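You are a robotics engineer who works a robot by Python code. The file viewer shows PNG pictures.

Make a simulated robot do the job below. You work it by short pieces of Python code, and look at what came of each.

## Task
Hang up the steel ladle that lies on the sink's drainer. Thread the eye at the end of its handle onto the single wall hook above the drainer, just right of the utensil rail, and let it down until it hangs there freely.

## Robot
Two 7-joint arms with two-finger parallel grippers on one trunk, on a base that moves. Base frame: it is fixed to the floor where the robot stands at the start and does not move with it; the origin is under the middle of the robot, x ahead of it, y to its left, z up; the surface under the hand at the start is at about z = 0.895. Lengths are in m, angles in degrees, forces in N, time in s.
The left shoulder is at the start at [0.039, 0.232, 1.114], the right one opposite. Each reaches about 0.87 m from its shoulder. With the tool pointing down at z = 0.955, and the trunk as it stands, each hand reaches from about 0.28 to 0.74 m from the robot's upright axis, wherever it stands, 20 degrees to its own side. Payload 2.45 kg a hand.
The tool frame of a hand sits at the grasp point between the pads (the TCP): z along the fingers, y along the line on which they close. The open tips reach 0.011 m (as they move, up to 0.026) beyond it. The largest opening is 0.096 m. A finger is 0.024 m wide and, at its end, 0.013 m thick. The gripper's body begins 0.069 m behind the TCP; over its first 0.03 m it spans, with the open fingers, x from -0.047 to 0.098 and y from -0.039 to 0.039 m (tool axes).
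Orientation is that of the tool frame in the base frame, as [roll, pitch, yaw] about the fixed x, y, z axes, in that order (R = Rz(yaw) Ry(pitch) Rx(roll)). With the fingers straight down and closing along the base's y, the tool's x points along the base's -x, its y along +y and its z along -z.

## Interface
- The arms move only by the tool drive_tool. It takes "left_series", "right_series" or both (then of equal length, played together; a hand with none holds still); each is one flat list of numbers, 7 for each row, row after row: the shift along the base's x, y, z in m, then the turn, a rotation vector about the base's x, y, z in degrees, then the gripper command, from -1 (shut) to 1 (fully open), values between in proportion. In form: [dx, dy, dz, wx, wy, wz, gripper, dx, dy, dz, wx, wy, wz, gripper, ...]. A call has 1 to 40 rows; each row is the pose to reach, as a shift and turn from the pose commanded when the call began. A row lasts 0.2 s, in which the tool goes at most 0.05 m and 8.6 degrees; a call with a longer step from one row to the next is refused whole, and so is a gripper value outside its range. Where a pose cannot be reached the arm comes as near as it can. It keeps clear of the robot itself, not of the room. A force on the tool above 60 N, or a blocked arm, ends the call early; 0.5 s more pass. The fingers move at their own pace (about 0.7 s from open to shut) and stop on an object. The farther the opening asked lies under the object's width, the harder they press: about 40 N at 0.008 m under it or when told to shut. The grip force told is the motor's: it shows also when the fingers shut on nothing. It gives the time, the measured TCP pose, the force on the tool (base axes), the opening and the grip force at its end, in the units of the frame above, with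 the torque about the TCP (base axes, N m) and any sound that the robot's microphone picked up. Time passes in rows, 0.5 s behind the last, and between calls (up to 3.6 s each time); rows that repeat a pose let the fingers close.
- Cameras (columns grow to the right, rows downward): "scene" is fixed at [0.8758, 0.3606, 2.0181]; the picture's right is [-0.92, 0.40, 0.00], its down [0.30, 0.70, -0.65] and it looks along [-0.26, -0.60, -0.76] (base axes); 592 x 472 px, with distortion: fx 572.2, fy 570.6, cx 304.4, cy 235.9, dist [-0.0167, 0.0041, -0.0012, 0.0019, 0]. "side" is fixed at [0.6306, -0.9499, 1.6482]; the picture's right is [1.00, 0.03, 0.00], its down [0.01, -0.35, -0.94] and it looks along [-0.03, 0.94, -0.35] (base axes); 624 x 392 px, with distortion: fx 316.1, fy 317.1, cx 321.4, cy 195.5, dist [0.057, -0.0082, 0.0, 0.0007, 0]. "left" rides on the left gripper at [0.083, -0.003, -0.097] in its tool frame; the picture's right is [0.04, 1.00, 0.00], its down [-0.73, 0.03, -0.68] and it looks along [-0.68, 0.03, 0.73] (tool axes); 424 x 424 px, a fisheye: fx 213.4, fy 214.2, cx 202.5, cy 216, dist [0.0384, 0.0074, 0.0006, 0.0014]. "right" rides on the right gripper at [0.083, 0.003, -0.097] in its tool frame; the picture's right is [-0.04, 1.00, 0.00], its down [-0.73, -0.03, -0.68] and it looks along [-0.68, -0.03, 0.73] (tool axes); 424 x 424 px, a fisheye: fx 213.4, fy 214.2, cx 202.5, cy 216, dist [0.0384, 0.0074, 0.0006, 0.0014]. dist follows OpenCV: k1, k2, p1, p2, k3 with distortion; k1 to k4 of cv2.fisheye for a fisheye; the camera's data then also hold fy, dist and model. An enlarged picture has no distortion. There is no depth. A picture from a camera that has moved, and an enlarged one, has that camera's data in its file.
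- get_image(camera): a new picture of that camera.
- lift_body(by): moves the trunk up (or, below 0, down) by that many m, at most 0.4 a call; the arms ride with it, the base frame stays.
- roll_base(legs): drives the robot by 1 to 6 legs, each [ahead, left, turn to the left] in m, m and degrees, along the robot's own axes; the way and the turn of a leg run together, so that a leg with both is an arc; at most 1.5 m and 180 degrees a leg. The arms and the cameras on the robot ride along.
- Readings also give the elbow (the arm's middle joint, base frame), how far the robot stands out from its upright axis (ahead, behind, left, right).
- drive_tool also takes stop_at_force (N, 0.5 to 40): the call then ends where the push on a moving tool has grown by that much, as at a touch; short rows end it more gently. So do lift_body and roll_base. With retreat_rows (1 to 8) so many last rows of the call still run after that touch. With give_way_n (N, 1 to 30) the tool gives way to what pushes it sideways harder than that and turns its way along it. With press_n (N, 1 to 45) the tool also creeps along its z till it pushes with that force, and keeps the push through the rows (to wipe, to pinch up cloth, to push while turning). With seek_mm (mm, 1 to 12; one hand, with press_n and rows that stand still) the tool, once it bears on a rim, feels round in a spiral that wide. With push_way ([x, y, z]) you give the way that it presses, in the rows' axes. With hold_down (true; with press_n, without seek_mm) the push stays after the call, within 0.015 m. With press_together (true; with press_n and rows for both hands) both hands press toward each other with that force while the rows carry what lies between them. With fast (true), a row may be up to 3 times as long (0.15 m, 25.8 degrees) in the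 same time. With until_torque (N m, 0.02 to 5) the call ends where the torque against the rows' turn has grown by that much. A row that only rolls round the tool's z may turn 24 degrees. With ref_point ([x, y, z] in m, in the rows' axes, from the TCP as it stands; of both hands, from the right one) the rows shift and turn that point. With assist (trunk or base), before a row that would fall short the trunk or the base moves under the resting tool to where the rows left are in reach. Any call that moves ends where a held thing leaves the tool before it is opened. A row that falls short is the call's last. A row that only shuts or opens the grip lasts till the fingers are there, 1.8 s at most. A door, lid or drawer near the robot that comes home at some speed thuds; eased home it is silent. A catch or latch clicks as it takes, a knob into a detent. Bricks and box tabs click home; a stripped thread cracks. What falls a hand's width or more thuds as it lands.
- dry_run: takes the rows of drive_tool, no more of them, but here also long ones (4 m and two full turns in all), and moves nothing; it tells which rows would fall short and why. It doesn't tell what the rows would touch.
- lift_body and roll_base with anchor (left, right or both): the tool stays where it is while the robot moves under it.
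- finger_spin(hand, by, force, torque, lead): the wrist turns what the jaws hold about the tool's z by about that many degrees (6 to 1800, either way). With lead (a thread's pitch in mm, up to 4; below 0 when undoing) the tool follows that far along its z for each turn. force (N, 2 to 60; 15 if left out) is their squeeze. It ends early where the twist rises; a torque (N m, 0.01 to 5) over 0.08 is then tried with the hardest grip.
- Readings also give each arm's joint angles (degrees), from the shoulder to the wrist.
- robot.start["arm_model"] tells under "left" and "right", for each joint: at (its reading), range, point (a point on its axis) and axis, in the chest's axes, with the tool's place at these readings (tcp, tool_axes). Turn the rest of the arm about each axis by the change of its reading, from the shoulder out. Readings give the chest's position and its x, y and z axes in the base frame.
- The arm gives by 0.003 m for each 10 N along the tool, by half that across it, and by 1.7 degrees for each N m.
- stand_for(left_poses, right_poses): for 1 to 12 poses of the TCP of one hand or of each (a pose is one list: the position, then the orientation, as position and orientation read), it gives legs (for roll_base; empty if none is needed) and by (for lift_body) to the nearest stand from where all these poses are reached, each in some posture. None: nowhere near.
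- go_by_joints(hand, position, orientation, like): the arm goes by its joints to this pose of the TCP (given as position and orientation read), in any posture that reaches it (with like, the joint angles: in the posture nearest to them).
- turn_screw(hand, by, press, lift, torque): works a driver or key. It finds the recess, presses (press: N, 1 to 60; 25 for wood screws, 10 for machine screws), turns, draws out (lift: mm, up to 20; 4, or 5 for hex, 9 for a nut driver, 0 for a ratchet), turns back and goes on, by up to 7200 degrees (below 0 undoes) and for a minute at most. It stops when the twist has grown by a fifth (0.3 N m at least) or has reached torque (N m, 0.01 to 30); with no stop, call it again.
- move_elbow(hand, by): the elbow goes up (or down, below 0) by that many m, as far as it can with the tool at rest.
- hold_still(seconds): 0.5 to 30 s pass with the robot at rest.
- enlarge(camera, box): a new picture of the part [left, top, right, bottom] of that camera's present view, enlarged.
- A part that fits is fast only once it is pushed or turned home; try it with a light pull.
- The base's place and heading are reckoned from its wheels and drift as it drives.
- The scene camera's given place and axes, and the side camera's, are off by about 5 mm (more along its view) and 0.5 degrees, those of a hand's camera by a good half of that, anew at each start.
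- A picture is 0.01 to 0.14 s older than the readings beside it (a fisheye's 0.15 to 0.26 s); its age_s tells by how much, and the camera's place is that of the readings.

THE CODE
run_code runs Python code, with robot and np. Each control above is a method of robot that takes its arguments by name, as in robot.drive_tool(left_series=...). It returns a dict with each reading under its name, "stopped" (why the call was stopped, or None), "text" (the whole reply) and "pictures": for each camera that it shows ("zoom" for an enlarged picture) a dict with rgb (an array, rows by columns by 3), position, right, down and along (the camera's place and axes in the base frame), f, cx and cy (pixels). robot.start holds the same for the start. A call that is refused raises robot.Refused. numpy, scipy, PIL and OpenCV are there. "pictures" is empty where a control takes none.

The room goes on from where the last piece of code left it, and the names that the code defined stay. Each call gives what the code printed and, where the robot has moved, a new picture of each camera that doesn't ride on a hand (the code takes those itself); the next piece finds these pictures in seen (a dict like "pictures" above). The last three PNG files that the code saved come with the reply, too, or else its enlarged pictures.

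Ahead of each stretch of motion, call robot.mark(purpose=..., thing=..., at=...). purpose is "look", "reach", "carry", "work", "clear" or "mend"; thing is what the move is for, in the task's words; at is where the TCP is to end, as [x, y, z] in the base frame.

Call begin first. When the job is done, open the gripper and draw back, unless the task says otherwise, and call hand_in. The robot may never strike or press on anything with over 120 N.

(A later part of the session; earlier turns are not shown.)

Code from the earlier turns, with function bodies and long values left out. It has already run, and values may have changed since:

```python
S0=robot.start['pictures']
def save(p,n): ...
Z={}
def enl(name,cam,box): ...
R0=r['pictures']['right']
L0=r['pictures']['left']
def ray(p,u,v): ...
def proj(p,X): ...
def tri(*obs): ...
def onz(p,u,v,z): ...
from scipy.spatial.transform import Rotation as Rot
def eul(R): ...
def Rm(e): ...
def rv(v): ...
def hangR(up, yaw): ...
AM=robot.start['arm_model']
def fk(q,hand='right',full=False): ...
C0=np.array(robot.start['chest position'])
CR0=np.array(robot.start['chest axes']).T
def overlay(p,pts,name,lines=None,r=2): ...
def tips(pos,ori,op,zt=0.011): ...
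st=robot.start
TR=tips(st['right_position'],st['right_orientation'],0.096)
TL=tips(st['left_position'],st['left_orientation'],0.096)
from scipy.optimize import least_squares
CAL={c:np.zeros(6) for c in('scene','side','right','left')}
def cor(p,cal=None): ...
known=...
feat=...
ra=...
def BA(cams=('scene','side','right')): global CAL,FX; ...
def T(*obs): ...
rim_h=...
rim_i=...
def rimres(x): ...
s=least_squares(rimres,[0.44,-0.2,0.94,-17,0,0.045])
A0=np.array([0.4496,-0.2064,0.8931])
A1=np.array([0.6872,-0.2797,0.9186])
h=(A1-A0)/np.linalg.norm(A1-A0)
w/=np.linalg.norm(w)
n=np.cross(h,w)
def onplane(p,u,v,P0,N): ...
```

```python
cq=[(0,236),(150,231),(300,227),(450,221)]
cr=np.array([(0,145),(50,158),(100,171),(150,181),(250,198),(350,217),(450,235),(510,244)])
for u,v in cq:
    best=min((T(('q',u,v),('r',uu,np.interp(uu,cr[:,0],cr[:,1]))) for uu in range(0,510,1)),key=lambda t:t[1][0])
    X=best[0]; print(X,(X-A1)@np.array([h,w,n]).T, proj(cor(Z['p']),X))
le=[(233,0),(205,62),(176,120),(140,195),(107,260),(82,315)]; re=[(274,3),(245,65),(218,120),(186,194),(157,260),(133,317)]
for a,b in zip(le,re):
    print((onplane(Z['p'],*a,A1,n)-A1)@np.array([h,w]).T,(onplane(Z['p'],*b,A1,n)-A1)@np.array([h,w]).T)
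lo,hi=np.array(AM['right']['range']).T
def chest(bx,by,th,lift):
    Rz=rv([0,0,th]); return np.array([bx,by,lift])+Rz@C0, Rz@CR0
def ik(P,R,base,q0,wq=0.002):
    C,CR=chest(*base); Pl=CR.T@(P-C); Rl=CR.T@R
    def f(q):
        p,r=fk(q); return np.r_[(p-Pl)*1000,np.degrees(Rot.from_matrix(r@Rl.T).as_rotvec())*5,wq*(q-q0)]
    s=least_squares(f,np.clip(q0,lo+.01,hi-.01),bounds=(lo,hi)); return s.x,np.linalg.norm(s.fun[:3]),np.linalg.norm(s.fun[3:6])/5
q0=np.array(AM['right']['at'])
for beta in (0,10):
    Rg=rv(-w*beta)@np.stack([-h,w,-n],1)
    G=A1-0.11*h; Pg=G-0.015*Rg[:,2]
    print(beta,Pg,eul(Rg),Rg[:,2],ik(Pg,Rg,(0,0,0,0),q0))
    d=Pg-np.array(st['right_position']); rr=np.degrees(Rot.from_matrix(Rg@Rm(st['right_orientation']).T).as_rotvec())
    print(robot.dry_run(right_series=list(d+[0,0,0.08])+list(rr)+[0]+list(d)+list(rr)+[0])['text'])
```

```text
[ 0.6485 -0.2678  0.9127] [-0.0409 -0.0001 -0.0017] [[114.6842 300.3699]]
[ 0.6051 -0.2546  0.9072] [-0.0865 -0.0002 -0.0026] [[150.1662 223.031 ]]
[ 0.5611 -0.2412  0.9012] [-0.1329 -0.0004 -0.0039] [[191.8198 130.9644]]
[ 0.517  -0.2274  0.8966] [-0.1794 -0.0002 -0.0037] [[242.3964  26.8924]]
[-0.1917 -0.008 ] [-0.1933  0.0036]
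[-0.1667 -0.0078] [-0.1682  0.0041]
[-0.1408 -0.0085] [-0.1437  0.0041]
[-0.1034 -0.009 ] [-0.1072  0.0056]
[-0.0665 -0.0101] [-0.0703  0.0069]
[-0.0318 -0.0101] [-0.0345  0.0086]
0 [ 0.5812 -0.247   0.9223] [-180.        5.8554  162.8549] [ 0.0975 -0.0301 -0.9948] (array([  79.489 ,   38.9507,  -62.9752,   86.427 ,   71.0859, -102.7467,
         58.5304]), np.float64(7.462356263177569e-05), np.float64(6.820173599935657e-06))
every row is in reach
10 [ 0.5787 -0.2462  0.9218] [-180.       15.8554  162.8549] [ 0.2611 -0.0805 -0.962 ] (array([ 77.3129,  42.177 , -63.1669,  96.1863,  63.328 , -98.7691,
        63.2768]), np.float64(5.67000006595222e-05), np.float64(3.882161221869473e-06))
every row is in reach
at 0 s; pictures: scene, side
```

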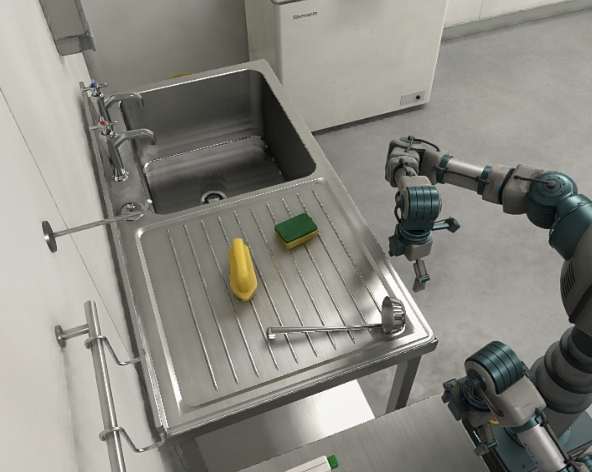

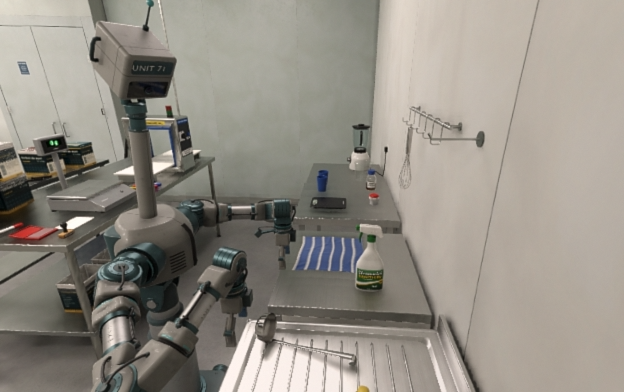

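```python
from scipy.spatial.transform import Slerp
h=rv([0,0,-17.1])@rv([0,-7.0,0])@np.array([1.,0,0]); w=rv([0,0,-17.1])@np.array([0,1.,0]); n=np.cross(h,w)
Rg=np.stack([-h,w,-n],1); G=np.array([0.5905,-0.2505,0.9052]); Pg=G+0.016*n
def sl(Ra,Rb,t): return Slerp([0,1],Rot.from_matrix([Ra,Rb]))(t).as_matrix()
Rh=hangR(10,2.5); Ph=np.array([0.895,-0.17,1.39])
def sim(Pm,Rmid,lift=0.24,th=75,b=(0.066,-0.17)):
    q=ik(Pg,Rg,(0,0,0,0),q0)[0]; print('grasp',q.round(0))
    P1=Pg+[0,0,lift]
    seq=[(P1+(Pm-P1)*t,sl(Rg,Rmid,t),(0,0,0,lift)) for t in np.linspace(0,1,9)[1:]]
    seq+=[(Pm,Rmid,(0,0,th*t,lift)) for t in np.linspace(0,1,7)[1:]]
    seq+=[(Pm,Rmid,(b[0]*t,b[1]*t,th,lift)) for t in np.linspace(0,1,3)[1:]]
    seq+=[(Pm+(Ph-Pm)*t,sl(Rmid,Rh,t),(b[0],b[1],th,lift)) for t in np.linspace(0,1,7)[1:]]
    for i,(P,R,B) in enumerate(seq):
        q,e,er=ik(P,R,B,q); C,CR=chest(*B); pts=fk(q,full=True)[2]
        if i%2: print(i,q.round(0),round(e,1),round(er,1),'elbow',(C+CR@pts[3]).round(2),'wrist',(C+CR@pts[5]).round(2))
print(Pg)
sim(np.array([0.75,-0.21,1.33]),hangR(5,40))
sim(np.array([0.72,-0.21,1.27]),sl(Rg,Rh,0.55)); print(sl(Rg,Rh,0.55))
```

```text
[ 0.5886 -0.2499  0.9211]
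grasp [  80.   39.  -63.   85.   70. -102.   58.]
1 [ 77.  45. -58.  94.  65. -82.  47.] 0.0 0.0 elbow [ 0.29 -0.46  1.29] wrist [ 0.53 -0.27  1.38]
3 [ 72.  48. -53.  95.  65. -58.  31.] 0.0 0.0 elbow [ 0.27 -0.47  1.27] wrist [ 0.52 -0.31  1.37]
5 [ 66.  45. -45.  86.  82. -37.  -4.] 0.0 0.0 elbow [ 0.27 -0.46  1.25] wrist [ 0.55 -0.34  1.34]
7 [ 63.  27. -22.  62. 110. -47. -63.] 0.0 0.0 elbow [ 0.32 -0.38  1.21] wrist [ 0.62 -0.37  1.31]
9 [ 23.  55.  14.  88. 112. -41. -51.] 0.0 0.0 elbow [ 0.33 -0.41  1.18] wrist [ 0.62 -0.37  1.31]
11 [-11.  43.  76.  97. 104. -60. -46.] 0.0 0.0 elbow [ 0.36 -0.33  1.13] wrist [ 0.62 -0.37  1.31]
13 [-31.  31. 119.  88. 108. -75. -51.] 0.0 0.0 elbow [ 0.38 -0.24  1.14] wrist [ 0.62 -0.37  1.31]
15 [-20.  20. 101. 124.  91. -61. -30.] 0.0 0.0 elbow [ 0.41 -0.37  1.07] wrist [ 0.62 -0.37  1.31]
17 [-19.  33. 100. 106. 103. -68. -39.] 0.0 0.0 elbow [ 0.47 -0.36  1.11] wrist [ 0.7  -0.38  1.33]
19 [-17.  46.  97.  85. 112. -77. -50.] 0.0 0.0 elbow [ 0.54 -0.35  1.15] wrist [ 0.79 -0.38  1.34]
21 [-15.  63.  95.  55. 120. -91. -62.] 0.0 0.0 elbow [ 0.6  -0.32  1.23] wrist [ 0.89 -0.37  1.35]
grasp [  80.   39.  -63.   85.   70. -102.   58.]
1 [ 78.  41. -59.  87.  71. -90.  46.] 0.0 0.0 elbow [ 0.31 -0.44  1.29] wrist [ 0.56 -0.27  1.38]
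3 [ 76.  42. -53.  84.  75. -77.  31.] 0.0 0.0 elbow [ 0.3  -0.45  1.28] wrist [ 0.56 -0.3   1.39]
5 [ 74.  40. -47.  78.  83. -67.  11.] 0.0 0.0 elbow [ 0.3  -0.44  1.27] wrist [ 0.58 -0.33  1.38]
7 [ 73.  34. -39.  65.  94. -64. -15.] 0.0 0.0 elbow [ 0.32 -0.41  1.26] wrist [ 0.61 -0.36  1.37]
9 [ 45.  85. -33.  90. 121. -43. -13.] 0.0 0.0 elbow [ 0.32 -0.48  1.33] wrist [ 0.61 -0.36  1.37]
11 [ 77. 128. -83.  99. 155. -37. -40.] 0.0 0.0 elbow [ 0.31 -0.44  1.41] wrist [ 0.61 -0.36  1.37]
13 [ 84. 147. -95.  72. 164. -63. -53.] 48.8 6.6 elbow [ 0.37 -0.34  1.4 ] wrist [ 0.68 -0.37  1.37]
15 [ 71. 147. -92. 114. 164. -20. -41.] 76.5 4.7 elbow [ 0.44 -0.49  1.46] wrist [ 0.69 -0.32  1.35]
17 [147. 147. -79. 109. 100. -75. -13.] 0.0 0.0 elbow [ 0.46 -0.41  1.14] wrist [ 0.69 -0.38  1.36]
19 [156. 135. -81.  88. 110. -79. -36.] 0.0 0.0 elbow [ 0.53 -0.37  1.16] wrist [ 0.78 -0.38  1.35]
21 [165. 117. -85.  55. 120. -90. -62.] 0.0 0.0 elbow [ 0.6  -0.32  1.23] wrist [ 0.89 -0.37  1.35]
[[-0.6112 -0.6062  0.5089]
 [-0.0815  0.6878  0.7214]
 [-0.7873  0.3994 -0.4698]]
at 0 s; pictures: none, as the robot has not moved
```

```python
LAST=robot.start
CP=np.array(LAST['right_position']); CRm=Rm(LAST['right_orientation'])
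def gcmd(op): return float(np.clip(op/0.048-1,-1,1))
def mkrows(poses):
    rows=[]
    for P,R,g in poses: rows+=list(np.array(P)-CP)+list(np.degrees(Rot.from_matrix(R@CRm.T).as_rotvec()))+[g]
    return [float(x) for x in rows]
def show(r):
    print('stopped',r['stopped'])
    for k,v in r.items():
        if k.startswith('right_') or k in('time','robot x, y, heading','chest position','trunk travel left (down, up)') or 'sound' in k: print(' ',k,v)
def drive(poses,**kw):
    global CP,CRm,LAST
    r=robot.drive_tool(right_series=mkrows(poses),**kw); LAST=r
    if r['stopped']: CP=np.array(r['right_position']); CRm=Rm(r['right_orientation'])
    else: CP=np.array(poses[-1][0]); CRm=poses[-1][1]
    show(r); print('  aim',CP,eul(CRm)); return r
def bez(ps,t):
    ps=[np.array(p,float) for p in ps]
    while len(ps)>1: ps=[a+(b-a)*t for a,b in zip(ps,ps[1:])]
    return ps[0]
def ease(t): return t*t*(3-2*t)
Ppre=Pg+0.05*n
N=12; poses=[]
for i in range(1,N+1):
    t=ease(i/N)*0.6+0.4*i/N
    poses.append((bez([CP,[0.41,-0.268,1.055],Ppre+0.09*n,Ppre],t),sl(CRm,Rg,min(1,t*1.15)),1+(gcmd(0.042)-1)*float(np.clip((t-0.1)/0.6,0,1))))
print(robot.dry_run(right_series=mkrows(poses))['text'])
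robot.mark(purpose='reach',thing='steel ladle',at=[float(x) for x in Pg])
r=drive(poses)
R1=robot.get_image(camera='right')['pictures']['right']; R1['cam']='right'; save(R1,'r1.png')
enl('s','right',[120,110,300,290]); Z['s']['cam']='right'
overlay(cor(Z['s']),np.r_[tips(Pg,eul(Rg),0.042,0.024),[G]],'s.png',lines=[[G-0.06*h,G+0.1*h]])
```

```text
every row is in reach
stopped None
  time 3.6
  right_position [0.5822, -0.2478, 0.9737]
  right_orientation [179.9, 7.1, 163.1]
  right_force [-0.1, 0.0, 0.4]
  right_torque [0.0, -0.03, -0.05]
  right_opening 0.0421
  right_gripper_force 0.0
  right_joint angles [97.8, 42.5, -82.4, 88.0, 85.1, -95.8, 61.9]
  right_elbow [0.3139, -0.4413, 1.1306]
  trunk travel left (down, up) [-0.282, 0.284]
  robot x, y, heading [0.0003, 0.0003, -0.3]
  chest position [0.0252, -0.0021, 1.1151]
  aim [ 0.5828 -0.2481  0.9707] [180.    7.  162.9]
s (424, 424, 3) {'position': array([ 0.4926, -0.216 ,  1.0593]), 'right': array([0.3281, 0.9446, 0.0083]), 'down': array([ 0.6066, -0.2175,  0.7647]), 'along': array([ 0.7241, -0.2457, -0.6443]), 'f': 439.1, 'cx': 192.0, 'cy': 253.3, 'age_s': 0.207}
at 4 s; pictures: scene, side, r1.png, s.png
```

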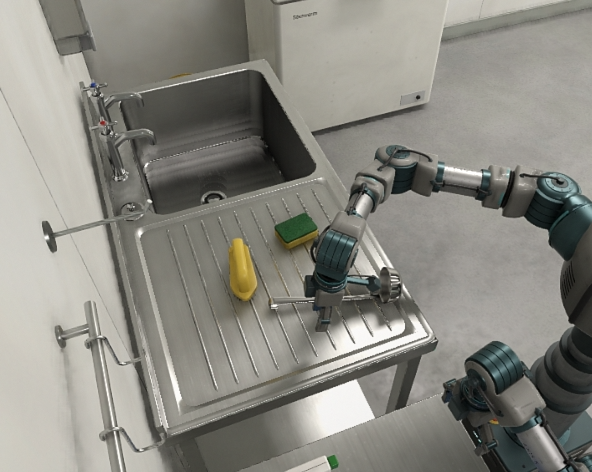

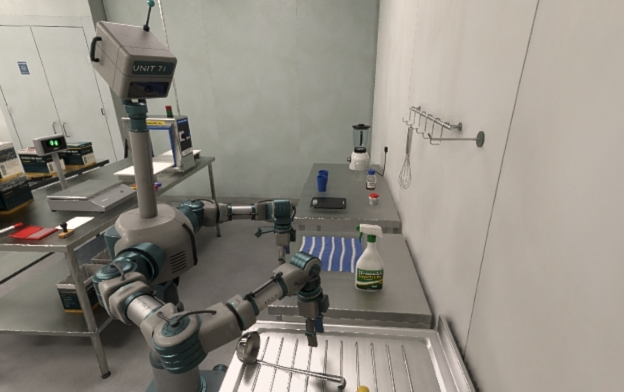

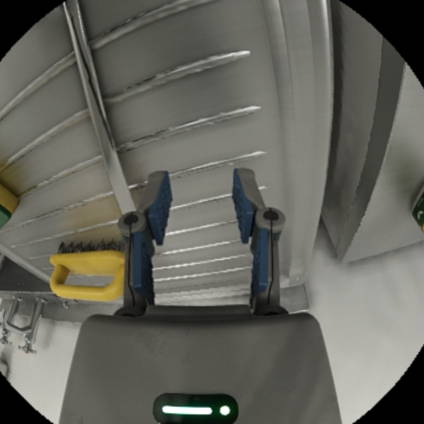

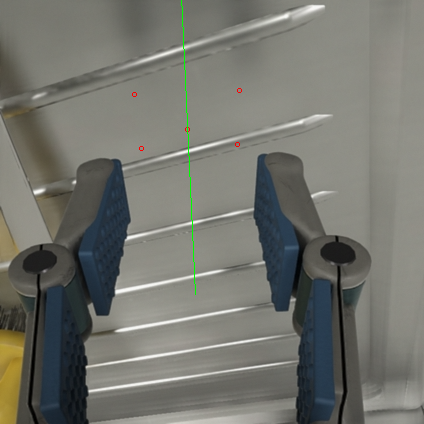

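```python
print(LAST['text'])
def E(name,cam,box):
    r=robot.enlarge(camera=cam,box=box); p=r['pictures']['zoom']; p['cam']=cam; Z[name]=p; save(p,name+'.png'); return p
E('t','scene',[255,250,415,340]); E('u','side',[232,322,362,392]); E('v','right',[30,0,210,240])
```

```text
time: 3.6
left_position: [0.4446, 0.0863, 0.9995]
left_orientation: [179.9, 0.0, -179.8]
left_force: [0.2, -0.2, -0.1]
left_torque: [-0.02, 0.0, 0.0]
left_opening: 0.096
left_gripper_force: 0.0
left_joint angles: [85.4, 26.6, -61.7, 108.3, 88.6, -115.4, 79.3]
left_elbow: [0.3558, 0.3589, 1.0745]
right_position: [0.5822, -0.2478, 0.9737]
right_orientation: [179.9, 7.1, 163.1]
right_force: [-0.1, 0.0, 0.4]
right_torque: [0.0, -0.03, -0.05]
right_opening: 0.0421
right_gripper_force: 0.0
right_joint angles: [97.8, 42.5, -82.4, 88.0, 85.1, -95.8, 61.9]
right_elbow: [0.3139, -0.4413, 1.1306]
right joints allow a turn about the tool's z of: [110.0, -230.0]
trunk travel left (down, up): [-0.282, 0.284]
robot x, y, heading: [0.0003, 0.0003, -0.3]
stands out: [0.622, 0.275, 0.434, 0.516]
chest position: [0.0252, -0.0021, 1.1151]
chest axes: [[0.9954, 0.0001, -0.0963], [0.0, 1.0, 0.0009], [0.0963, -0.0008, 0.9954]]
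at 4 s; pictures: t.png, u.png, v.png
```

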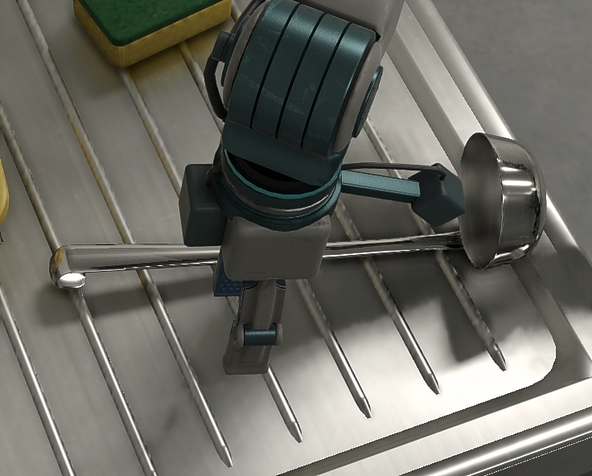

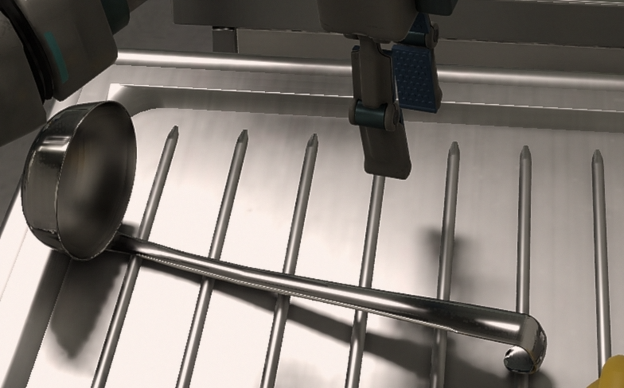

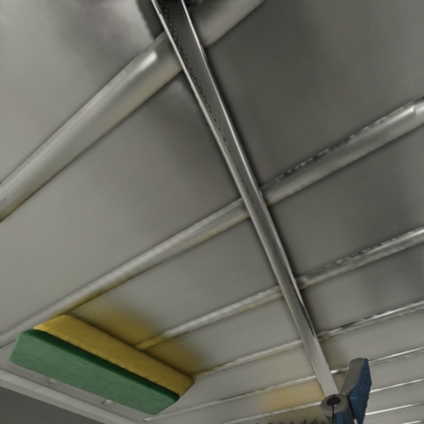

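```python
for i in range(6): print(i,proj(cor(Z['s']),FX['rib%d'%i]),proj(cor(R1),FX['rib%d'%i]))
E('d2','scene',[258,287,303,323]); E('e2','side',[322,367,357,392]); E('r2','side',[270,342,350,392])
print('at bowl',T(('t',463,240),('u',115,241)))
print('end top',T(('t',72,259),('u',522,329)))
print('tip',T(('t',86,279),('u',503,359)))
```

```text
0 [[339.3213 250.7879]] [[271.8618 214.8128]]
1 [[335.1211 195.5379]] [[269.6868 188.7825]]
2 [[329.7845 120.5434]] [[266.0731 154.5171]]
3 [[320.9327  15.3829]] [[259.3539 110.6953]]
4 [[ 307.2297 -143.3372]] [[248.5409  56.9266]]
5 [[ 282.7579 -417.4665]] [[232.3248  -5.2536]]
at bowl (array([ 0.4154, -0.2804,  0.8936]), [0.0016, 0.0016])
end top (array([ 0.6545, -0.3501,  0.9186]), [0.0011, 0.0011])
tip (array([ 0.6457, -0.3485,  0.8936]), [0.0001, 0.0001])
at 4 s; pictures: d2.png, e2.png, r2.png
```

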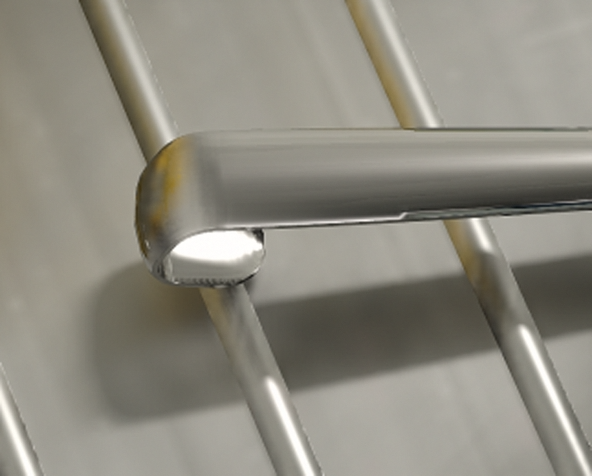

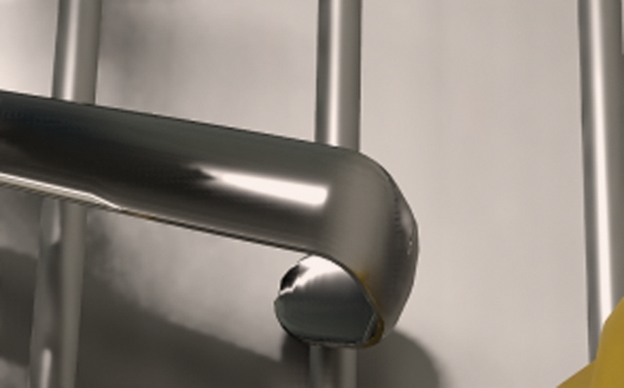

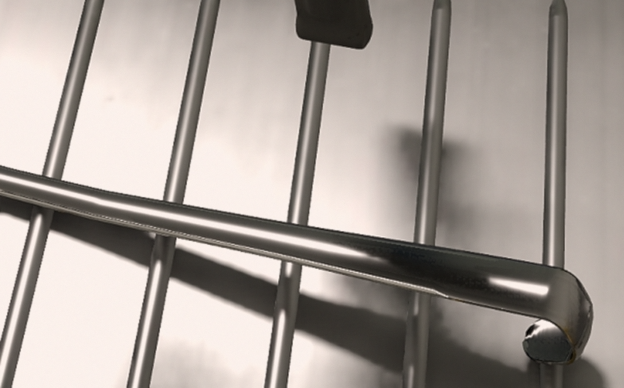

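```python
for i,uv in [(1,(337,192)),(2,(333,116)),(3,(326,8))]: feat['rib%d'%i].append((Z['s'],*uv,1.5))
feat['rib4'].append((R1,250,52,1.0))
for i,a,b in [(1,(230,467),(526,146)),(2,(300,442),(455,141)),(4,(438,394),(244,129)),(5,(505,371),(176,126))]:
    pass
feat['ctip2']=[(Z['d2'],266,250,5),(Z['e2'],274,307,5)]
BA()
B1=T(('d2',222,181),('e2',336,198))[0]; B0=T(('t',463,240),('u',115,241))[0]; print(B0,B1,np.degrees(np.arctan2(*(B1-B0)[1::-1])))
cr=np.array([(0,181),(100,203),(200,224),(300,243),(400,264),(500,283),(545,291)])
for k,u,v in [('t',150,257),('t',180,255),('t',335,249),('t',380,246),('t',420,243),('v',215,105),('v',253,200),('v',293,295),('v',322,365)]:
    X,e=min((T((k,u,v),('r2',uu,np.interp(uu,cr[:,0],cr[:,1]))) for uu in range(0,545,2)),key=lambda t:t[1][0]); print(k,X,e)
print(onz(cor(Z['t']),100,62,0.9),onz(cor(Z['t']),225,20,0.9),onz(cor(Z['t']),5,200,0.93))
```

```text
scene [-0.0002  0.0003  0.0041 -0.2235 -0.3928 -0.1414]
side [-0.0003  0.0006 -0.0065 -0.0555 -0.4119 -0.1372]
right [ 0.0003 -0.0007  0.0046  0.038   0.1405 -0.1269]
rms 0.3620056087455285 max 1.1604849471468563
hbase [ 0.9815 -0.1629  1.5017]
hbend [ 0.8706 -0.1586  1.501 ]
htip [ 0.8614 -0.1587  1.5152]
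ctip [ 0.6786 -0.2763  0.8915]
rib0 [ 0.7062 -0.1962  0.8906]
rib1 [ 0.6606 -0.1947  0.8907]
rib2 [ 0.6155 -0.1928  0.8904]
rib3 [ 0.5706 -0.1913  0.89  ]
rib4 [ 0.525  -0.1902  0.8901]
rib5 [ 0.4799 -0.1893  0.8907]
ctip2 [ 0.6457 -0.3485  0.8918]
[ 0.4151 -0.2798  0.8932] [ 0.654  -0.3489  0.9175] -16.138748452631102
t [ 0.6068 -0.3356  0.9107] [0.0001, 0.0001]
t [ 0.5884 -0.3307  0.909 ] [0.0001, 0.0001]
t [ 0.4933 -0.3033  0.8977] [0.0, 0.0]
t [ 0.4652 -0.2955  0.8953] [0.0001, 0.0001]
t [ 0.4494 -0.2884  0.8925] [0.0092, 0.0092]
v [ 0.4528 -0.2898  0.8921] [0.0057, 0.0057]
v [ 0.4762 -0.2985  0.8963] [0.0002, 0.0002]
v [ 0.5251 -0.3119  0.9006] [0.0001, 0.0001]
v [ 0.5875 -0.3289  0.9072] [0.0, 0.0]
[ 0.5747 -0.5027  0.9   ] [ 0.4814 -0.5035  0.9   ] [ 0.6788 -0.399   0.93  ]
at 4 s; pictures: none, as the robot has not moved
```

```python
h=rv([0,0,-16.0])@rv([0,-7.0,0])@np.array([1.,0,0]); w=rv([0,0,-16.0])@np.array([0,1.,0]); n=np.cross(h,w)
Rg=np.stack([-h,w,-n],1); G=np.array([0.5435,-0.3173,0.9028]); Pg=G+0.0172*n
CP=np.array(LAST['right_position']); CRm=Rm(LAST['right_orientation'])
Ppre=Pg+0.016*n
N=7; poses=[]
for i in range(1,N+1):
    t=ease(i/N)*0.6+0.4*i/N
    poses.append((bez([CP,Pg+0.058*n,Ppre],t),sl(CRm,Rg,t),gcmd(0.042)))
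robot.mark(purpose='reach',thing='steel ladle',at=[float(x) for x in Pg])
r=drive(poses)
R2=robot.get_image(camera='right')['pictures']['right']; R2['cam']='right'; save(R2,'r2.png')
E('s2','right',[120,110,300,290])
overlay(cor(Z['s2']),np.r_[tips(r['right_position'],r['right_orientation'],0.042,0.024),[G]],'s2.png',lines=[[G-0.06*h,G+0.1*h]])
E('u2','side',[262,335,352,392])
```

```text
stopped None
  time 5.7
  right_position [0.5389, -0.3159, 0.9345]
  right_orientation [-179.8, 7.0, 164.1]
  right_force [0.0, 0.4, -0.8]
  right_torque [0.0, -0.03, -0.01]
  right_opening 0.0421
  right_gripper_force 0.0
  right_joint angles [94.0, 55.6, -83.5, 98.5, 83.8, -92.0, 58.4]
  right_elbow [0.2566, -0.4987, 1.1125]
  trunk travel left (down, up) [-0.282, 0.284]
  robot x, y, heading [0.0003, 0.0003, -0.3]
  chest position [0.0228, -0.0013, 1.1158]
  aim [ 0.5396 -0.3162  0.9358] [180.   7. 164.]
at 6 s; pictures: scene, side, r2.png, s2.png, u2.png
```

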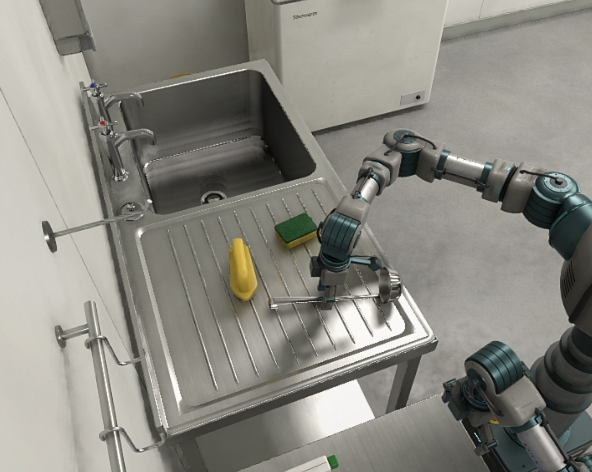

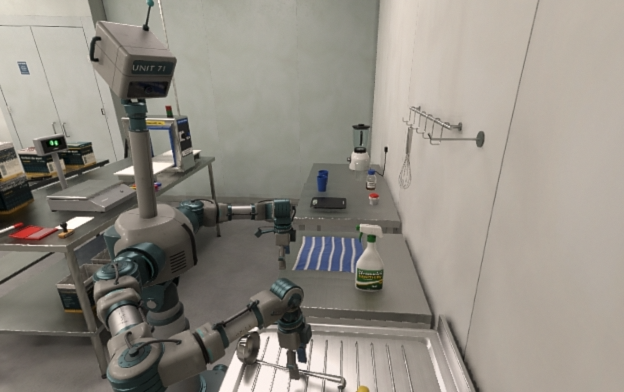

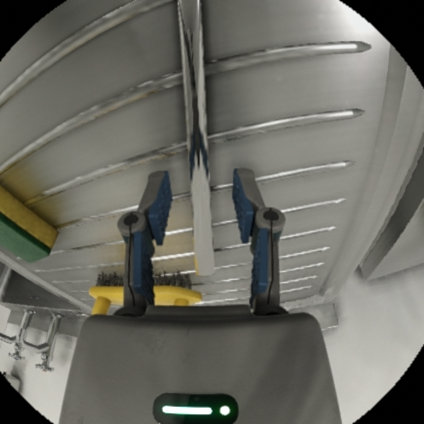

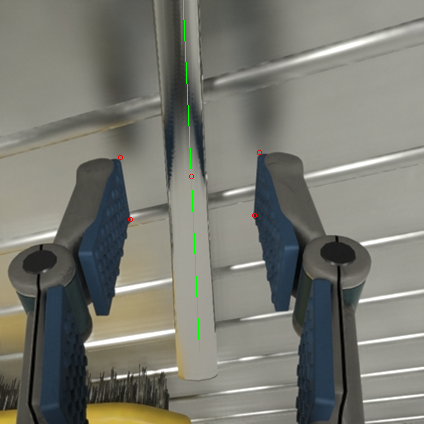

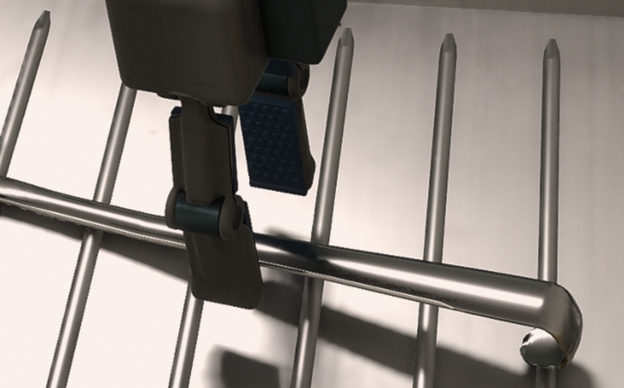

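```python
CP=np.array(LAST['right_position'])
Pg=Pg-0.0008*w
poses=[(CP+(Pg-CP)*t,Rg,gcmd(o)) for t,o in [(0.45,0.042),(0.82,0.036),(1,0.028)]]+[(Pg,Rg,-1)]
r=drive(poses)
R3=robot.get_image(camera='right')['pictures']['right']; R3['cam']='right'; save(R3,'r3.png')
E('s3','right',[140,130,270,290]); E('t3','scene',[255,250,415,340])
```

```text
stopped None
  time 7.5
  right_position [0.5403, -0.3182, 0.9219]
  right_orientation [180.0, 7.2, 163.9]
  right_force [-0.6, -0.2, 6.6]
  right_torque [0.0, 0.05, 0.02]
  right_opening 0.0147
  right_gripper_force 40.0
  right_joint angles [92.5, 55.7, -83.6, 98.0, 82.8, -90.4, 58.1]
  right_elbow [0.2556, -0.4989, 1.107]
  trunk travel left (down, up) [-0.282, 0.284]
  robot x, y, heading [0.0003, 0.0003, -0.3]
  chest position [0.0234, 0.0003, 1.1147]
  aim [ 0.5413 -0.3175  0.9199] [180.   7. 164.]
at 8 s; pictures: scene, side, r3.png, s3.png, t3.png
```

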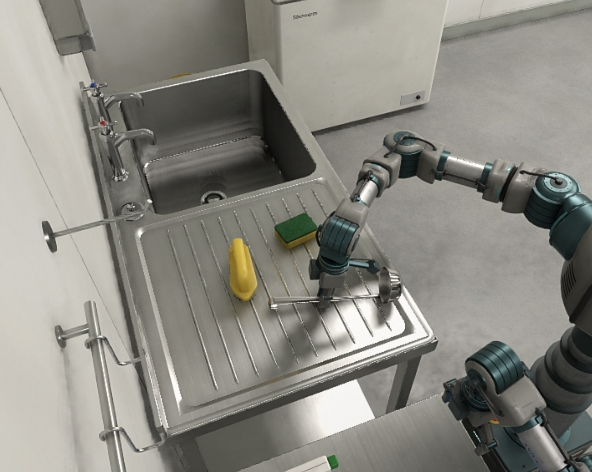

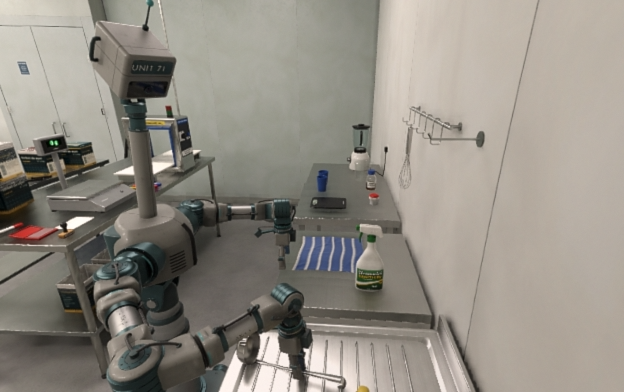

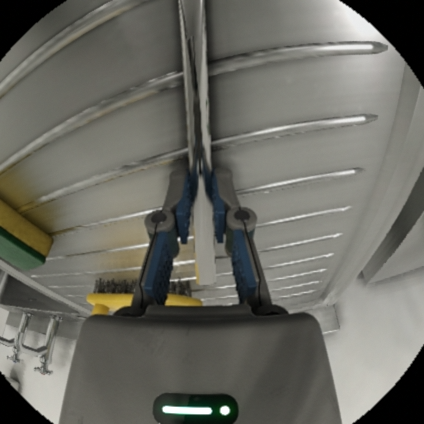

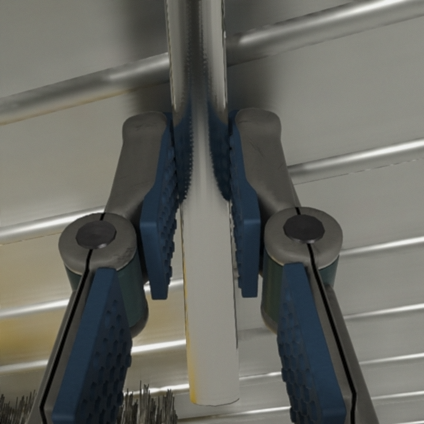

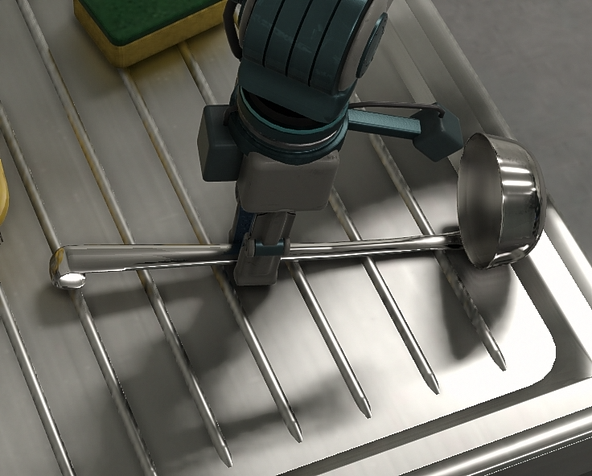

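```python
PgM=np.array(r['right_position']); RgM=Rm(r['right_orientation'])
print('in tool: end top',RgM.T@(B1-PgM),'tip',RgM.T@(FX['ctip2']-PgM),'at bowl',RgM.T@(B0-PgM))
robot.mark(purpose='carry',thing='steel ladle',at=[float(x) for x in Pg+[0,0,0.24]])
r=robot.lift_body(by=0.24); LAST=r; show(r)
R4=robot.get_image(camera='right')['pictures']['right']; R4['cam']='right'; save(R4,'r4.png')
E('s4','right',[140,130,270,290]); E('u4','side',[210,250,370,370])
```

```text
in tool: end top [-0.1163  0.0021  0.0191] tip [-0.105   0.0001  0.0436] at bowl [0.1335 0.0022 0.012 ]
stopped None
  time 11.0
  right_position [0.541, -0.3159, 1.1594]
  right_orientation [179.9, 6.9, 163.8]
  right_force [0.5, -0.3, -1.2]
  right_torque [-0.02, -0.09, 0.0]
  right_opening 0.0147
  right_gripper_force 40.3
  right_joint angles [67.3, 48.3, -54.6, 93.3, 69.4, -103.9, 52.5]
  right_elbow [0.2565, -0.4717, 1.2741]
  trunk travel left (down, up) [-0.522, 0.044]
  robot x, y, heading [0.0003, 0.0003, -0.3]
  chest position [0.0055, -0.0009, 1.3554]
at 11 s; pictures: scene, side, r4.png, s4.png, u4.png
```

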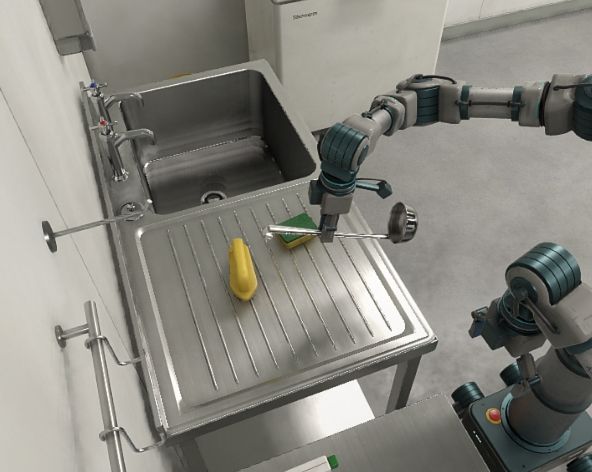

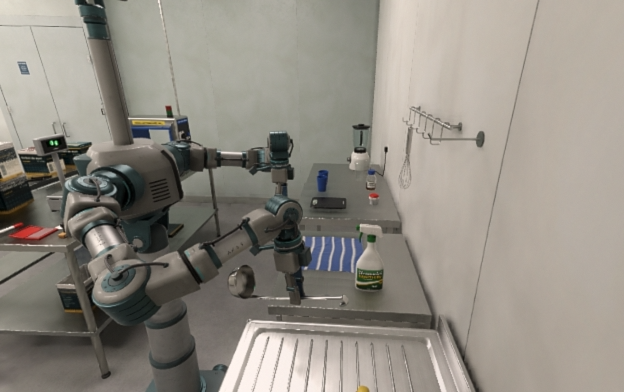

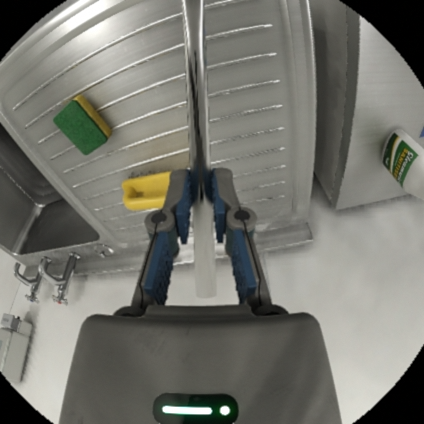

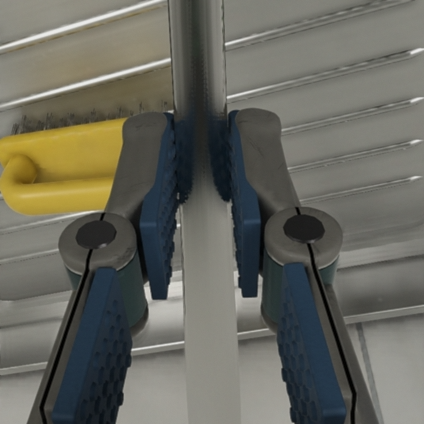

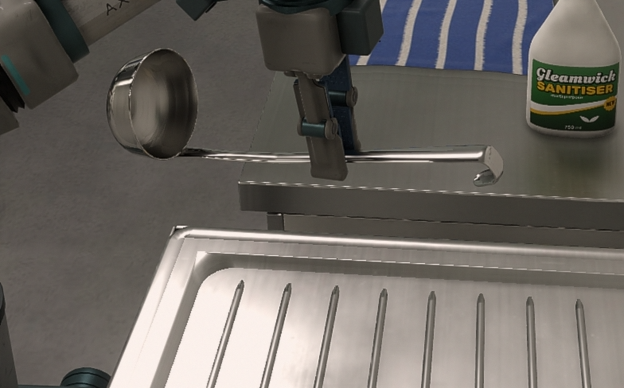

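```python
print(LAST['text'])
E('t4','scene',[250,180,430,270]); E('u5','side',[220,255,360,320]); E('s5','right',[160,220,250,310])
CP=np.array(LAST['right_position']); CRm=Rm(LAST['right_orientation'])
C0=np.array(LAST['chest position']); CR0=np.array(LAST['chest axes']).T
qn=np.array(LAST['right_joint angles']); P,RR=fk(qn); print(C0+CR0@P)
```

```text
time: 11.0
left_position: [0.4456, 0.0849, 1.2382]
left_orientation: [180.0, 0.1, -179.9]
left_force: [0.2, 0.7, -0.4]
left_torque: [0.01, -0.04, -0.01]
left_opening: 0.096
left_gripper_force: 0.1
left_joint angles: [80.0, 25.8, -61.6, 104.7, 86.3, -115.2, 75.7]
left_elbow: [0.339, 0.3588, 1.3115]
right_position: [0.541, -0.3159, 1.1594]
right_orientation: [179.9, 6.9, 163.8]
right_force: [0.5, -0.3, -1.2]
right_torque: [-0.02, -0.09, 0.0]
right_opening: 0.0147
right_gripper_force: 40.3
right_joint angles: [67.3, 48.3, -54.6, 93.3, 69.4, -103.9, 52.5]
right_elbow: [0.2565, -0.4717, 1.2741]
trunk travel left (down, up): [-0.522, 0.044]
robot x, y, heading: [0.0003, 0.0003, -0.3]
stands out: [0.582, 0.275, 0.429, 0.555]
chest position: [0.0055, -0.0009, 1.3554]
chest axes: [[1.0, 0.0, -0.0057], [0.0, 1.0, 0.0014], [0.0057, -0.0014, 1.0]]
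[ 0.5372 -0.3153  1.1636]
at 11 s; pictures: t4.png, u5.png, s5.png
```

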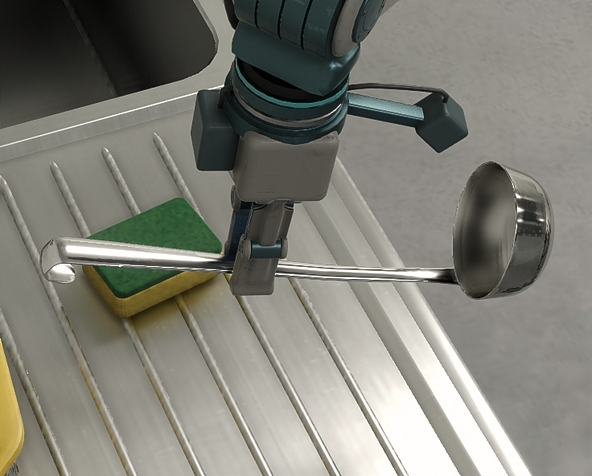

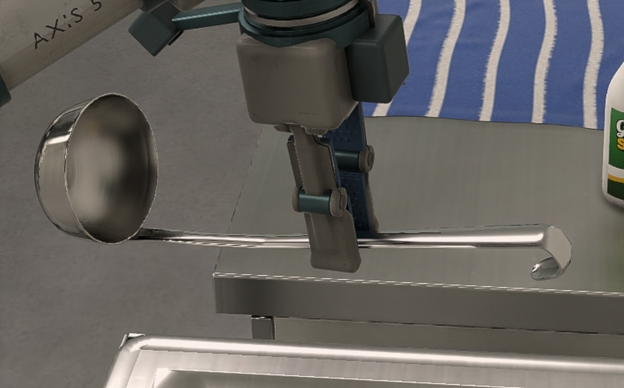

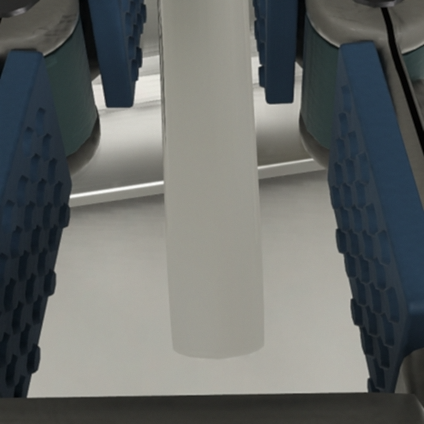

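```python
for nme,o in dict(end=(('t4',62,251),('u5',545,236)),tip=(('t4',76,273),('u5',530,273)),bowl=(('t4',455,275),('u5',138,233))).items():
    X,e=T(*o); print(nme,X,e,CRm.T@(X-CP))
def sim2(Pm,Rmid,th=75,b=(0.066,-0.17)):
    q=qn.copy()
    seq=[(CP+(Pm-CP)*t,sl(CRm,Rmid,t),(0,0,0,0)) for t in np.linspace(0,1,9)[1:]]
    seq+=[(Pm,Rmid,(0,0,th*t,0)) for t in np.linspace(0,1,13)[1:]]
    seq+=[(Pm,Rmid,(b[0]*t,b[1]*t,th,0)) for t in np.linspace(0,1,5)[1:]]
    seq+=[(Pm+(Ph-Pm)*t,sl(Rmid,Rh,t),(b[0],b[1],th,0)) for t in np.linspace(0,1,9)[1:]]
    for i,(P,R,B) in enumerate(seq):
        q,e,er=ik(P,R,B,q); C,CR=chest(*B); pts=fk(q,full=True)[2]
        if i%4==3: print(i,q.round(0),round(e,1),round(er,1),'elbow',(C+CR@pts[3]).round(2),'wrist',(C+CR@pts[5]).round(2))
Rh=hangR(2,2.5)
for Pm,Rmid in [([0.72,-0.22,1.36],hangR(2,40)),([0.75,-0.22,1.36],hangR(2,50))]:
    sim2(np.array(Pm),Rmid)
    N=16; poses=[]
    for i in range(1,N+1):
        t=ease(i/N)*0.5+0.5*i/N
        poses.append((CP+(np.array(Pm)-CP)*t,sl(CRm,Rmid,t),-1))
    print(np.degrees(Rot.from_matrix(Rmid@CRm.T).magnitude()),robot.dry_run(right_series=mkrows(poses))['text'])
```

```text
end [ 0.6538 -0.3479  1.1704] [0.0001, 0.0001] [-0.1178  0.0007  0.0032]
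tip [ 0.6463 -0.348   1.1466] [0.0003, 0.0003] [-0.1077 -0.0015  0.0259]
bowl [ 0.4184 -0.2806  1.1118] [0.0003, 0.0003] [ 0.1324 -0.0003  0.0319]
3 [ 62.  51. -43.  97.  68. -64.  24.] 0.0 0.0 elbow [ 0.23 -0.49  1.27] wrist [ 0.49 -0.34  1.39]
7 [ 59.  29. -21.  67. 104. -49. -54.] 0.0 0.0 elbow [ 0.3  -0.39  1.22] wrist [ 0.59 -0.38  1.35]
11 [ 18.  58.  16.  92. 107. -44. -42.] 0.0 0.0 elbow [ 0.32 -0.43  1.2 ] wrist [ 0.59 -0.38  1.35]
15 [-15.  44.  79. 101.  98. -66. -38.] 0.0 0.0 elbow [ 0.36 -0.34  1.14] wrist [ 0.59 -0.38  1.35]
19 [-33.  34. 124.  95. 101. -82. -42.] 0.0 0.0 elbow [ 0.39 -0.25  1.14] wrist [ 0.59 -0.38  1.35]
23 [-22.  24. 106. 130.  86. -71. -20.] 0.0 0.0 elbow [ 0.43 -0.37  1.08] wrist [ 0.59 -0.38  1.35]
27 [-21.  42. 100. 100. 101. -78. -37.] 0.0 0.0 elbow [ 0.51 -0.36  1.14] wrist [ 0.73 -0.39  1.37]
31 [-18.  66.  93.  55. 112. -93. -60.] 0.0 0.0 elbow [ 0.6  -0.33  1.25] wrist [ 0.89 -0.38  1.38]
103.73257773298384 every row is in reach
3 [ 64.  49. -46.  96.  61. -65.  30.] 0.0 0.0 elbow [ 0.25 -0.48  1.27] wrist [ 0.5  -0.33  1.39]
7 [ 61.  29. -27.  67.  96. -37. -46.] 0.0 0.0 elbow [ 0.3  -0.39  1.23] wrist [ 0.59 -0.35  1.35]
11 [ 19.  64.   6.  93.  98. -28. -30.] 0.0 0.0 elbow [ 0.32 -0.45  1.23] wrist [ 0.59 -0.35  1.35]
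15 [-18.  45.  76. 103.  88. -54. -31.] 0.0 0.0 elbow [ 0.35 -0.35  1.14] wrist [ 0.59 -0.35  1.35]
19 [-34.  32. 119.  98.  94. -71. -38.] 0.0 0.0 elbow [ 0.38 -0.25  1.13] wrist [ 0.59 -0.35  1.35]
23 [-24.  24. 101. 131.  72. -63. -13.] 0.0 0.0 elbow [ 0.42 -0.38  1.08] wrist [ 0.59 -0.35  1.35]
27 [-23.  41.  99. 101.  98. -72. -36.] 0.0 0.0 elbow [ 0.51 -0.37  1.14] wrist [ 0.73 -0.38  1.37]
31 [-20.  66.  93.  55. 113. -93. -60.] 0.0 0.0 elbow [ 0.6  -0.33  1.25] wrist [ 0.89 -0.38  1.38]
98.89207892877144 every row is in reach
at 11 s; pictures: scene, side
```

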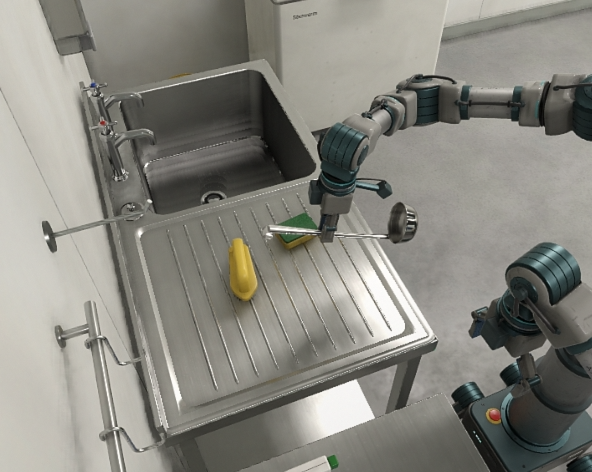

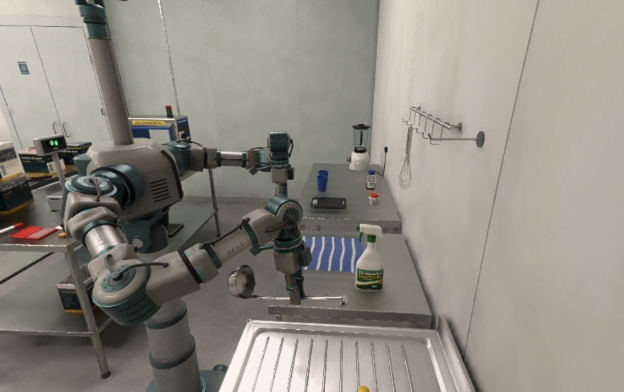

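```python
Pm=np.array([0.73,-0.22,1.36]); Rmid=hangR(3,42)
N=17; poses=[]
for i in range(1,N+1):
    t=ease(i/N)*0.6+0.4*i/N
    poses.append((CP+(Pm-CP)*t,sl(CRm,Rmid,t),-1))
print(robot.dry_run(right_series=mkrows(poses))['text'])
robot.mark(purpose='carry',thing='steel ladle',at=[float(x) for x in Pm])
r=drive(poses)
R5=robot.get_image(camera='right')['pictures']['right']; R5['cam']='right'; save(R5,'r5.png')
E('k2','left',[110,0,270,90]); E('l2','scene',[340,300,592,472])
```

```text
every row is in reach
stopped None
  time 15.4
  right_position [0.7308, -0.2208, 1.3608]
  right_orientation [5.3, 86.8, 52.8]
  right_force [0.8, -0.6, -1.8]
  right_torque [-0.05, 0.0, 0.02]
  right_opening 0.0147
  right_gripper_force 40.0
  right_joint angles [59.6, 30.8, -24.5, 68.1, 105.3, -44.0, -52.2]
  right_elbow [0.2948, -0.3977, 1.2283]
  trunk travel left (down, up) [-0.522, 0.044]
  robot x, y, heading [0.0003, 0.0003, -0.3]
  chest position [0.006, -0.0005, 1.3557]
  aim [ 0.73 -0.22  1.36] [-0. 87. 48.]
at 15 s; pictures: scene, side, r5.png, k2.png, l2.png
```

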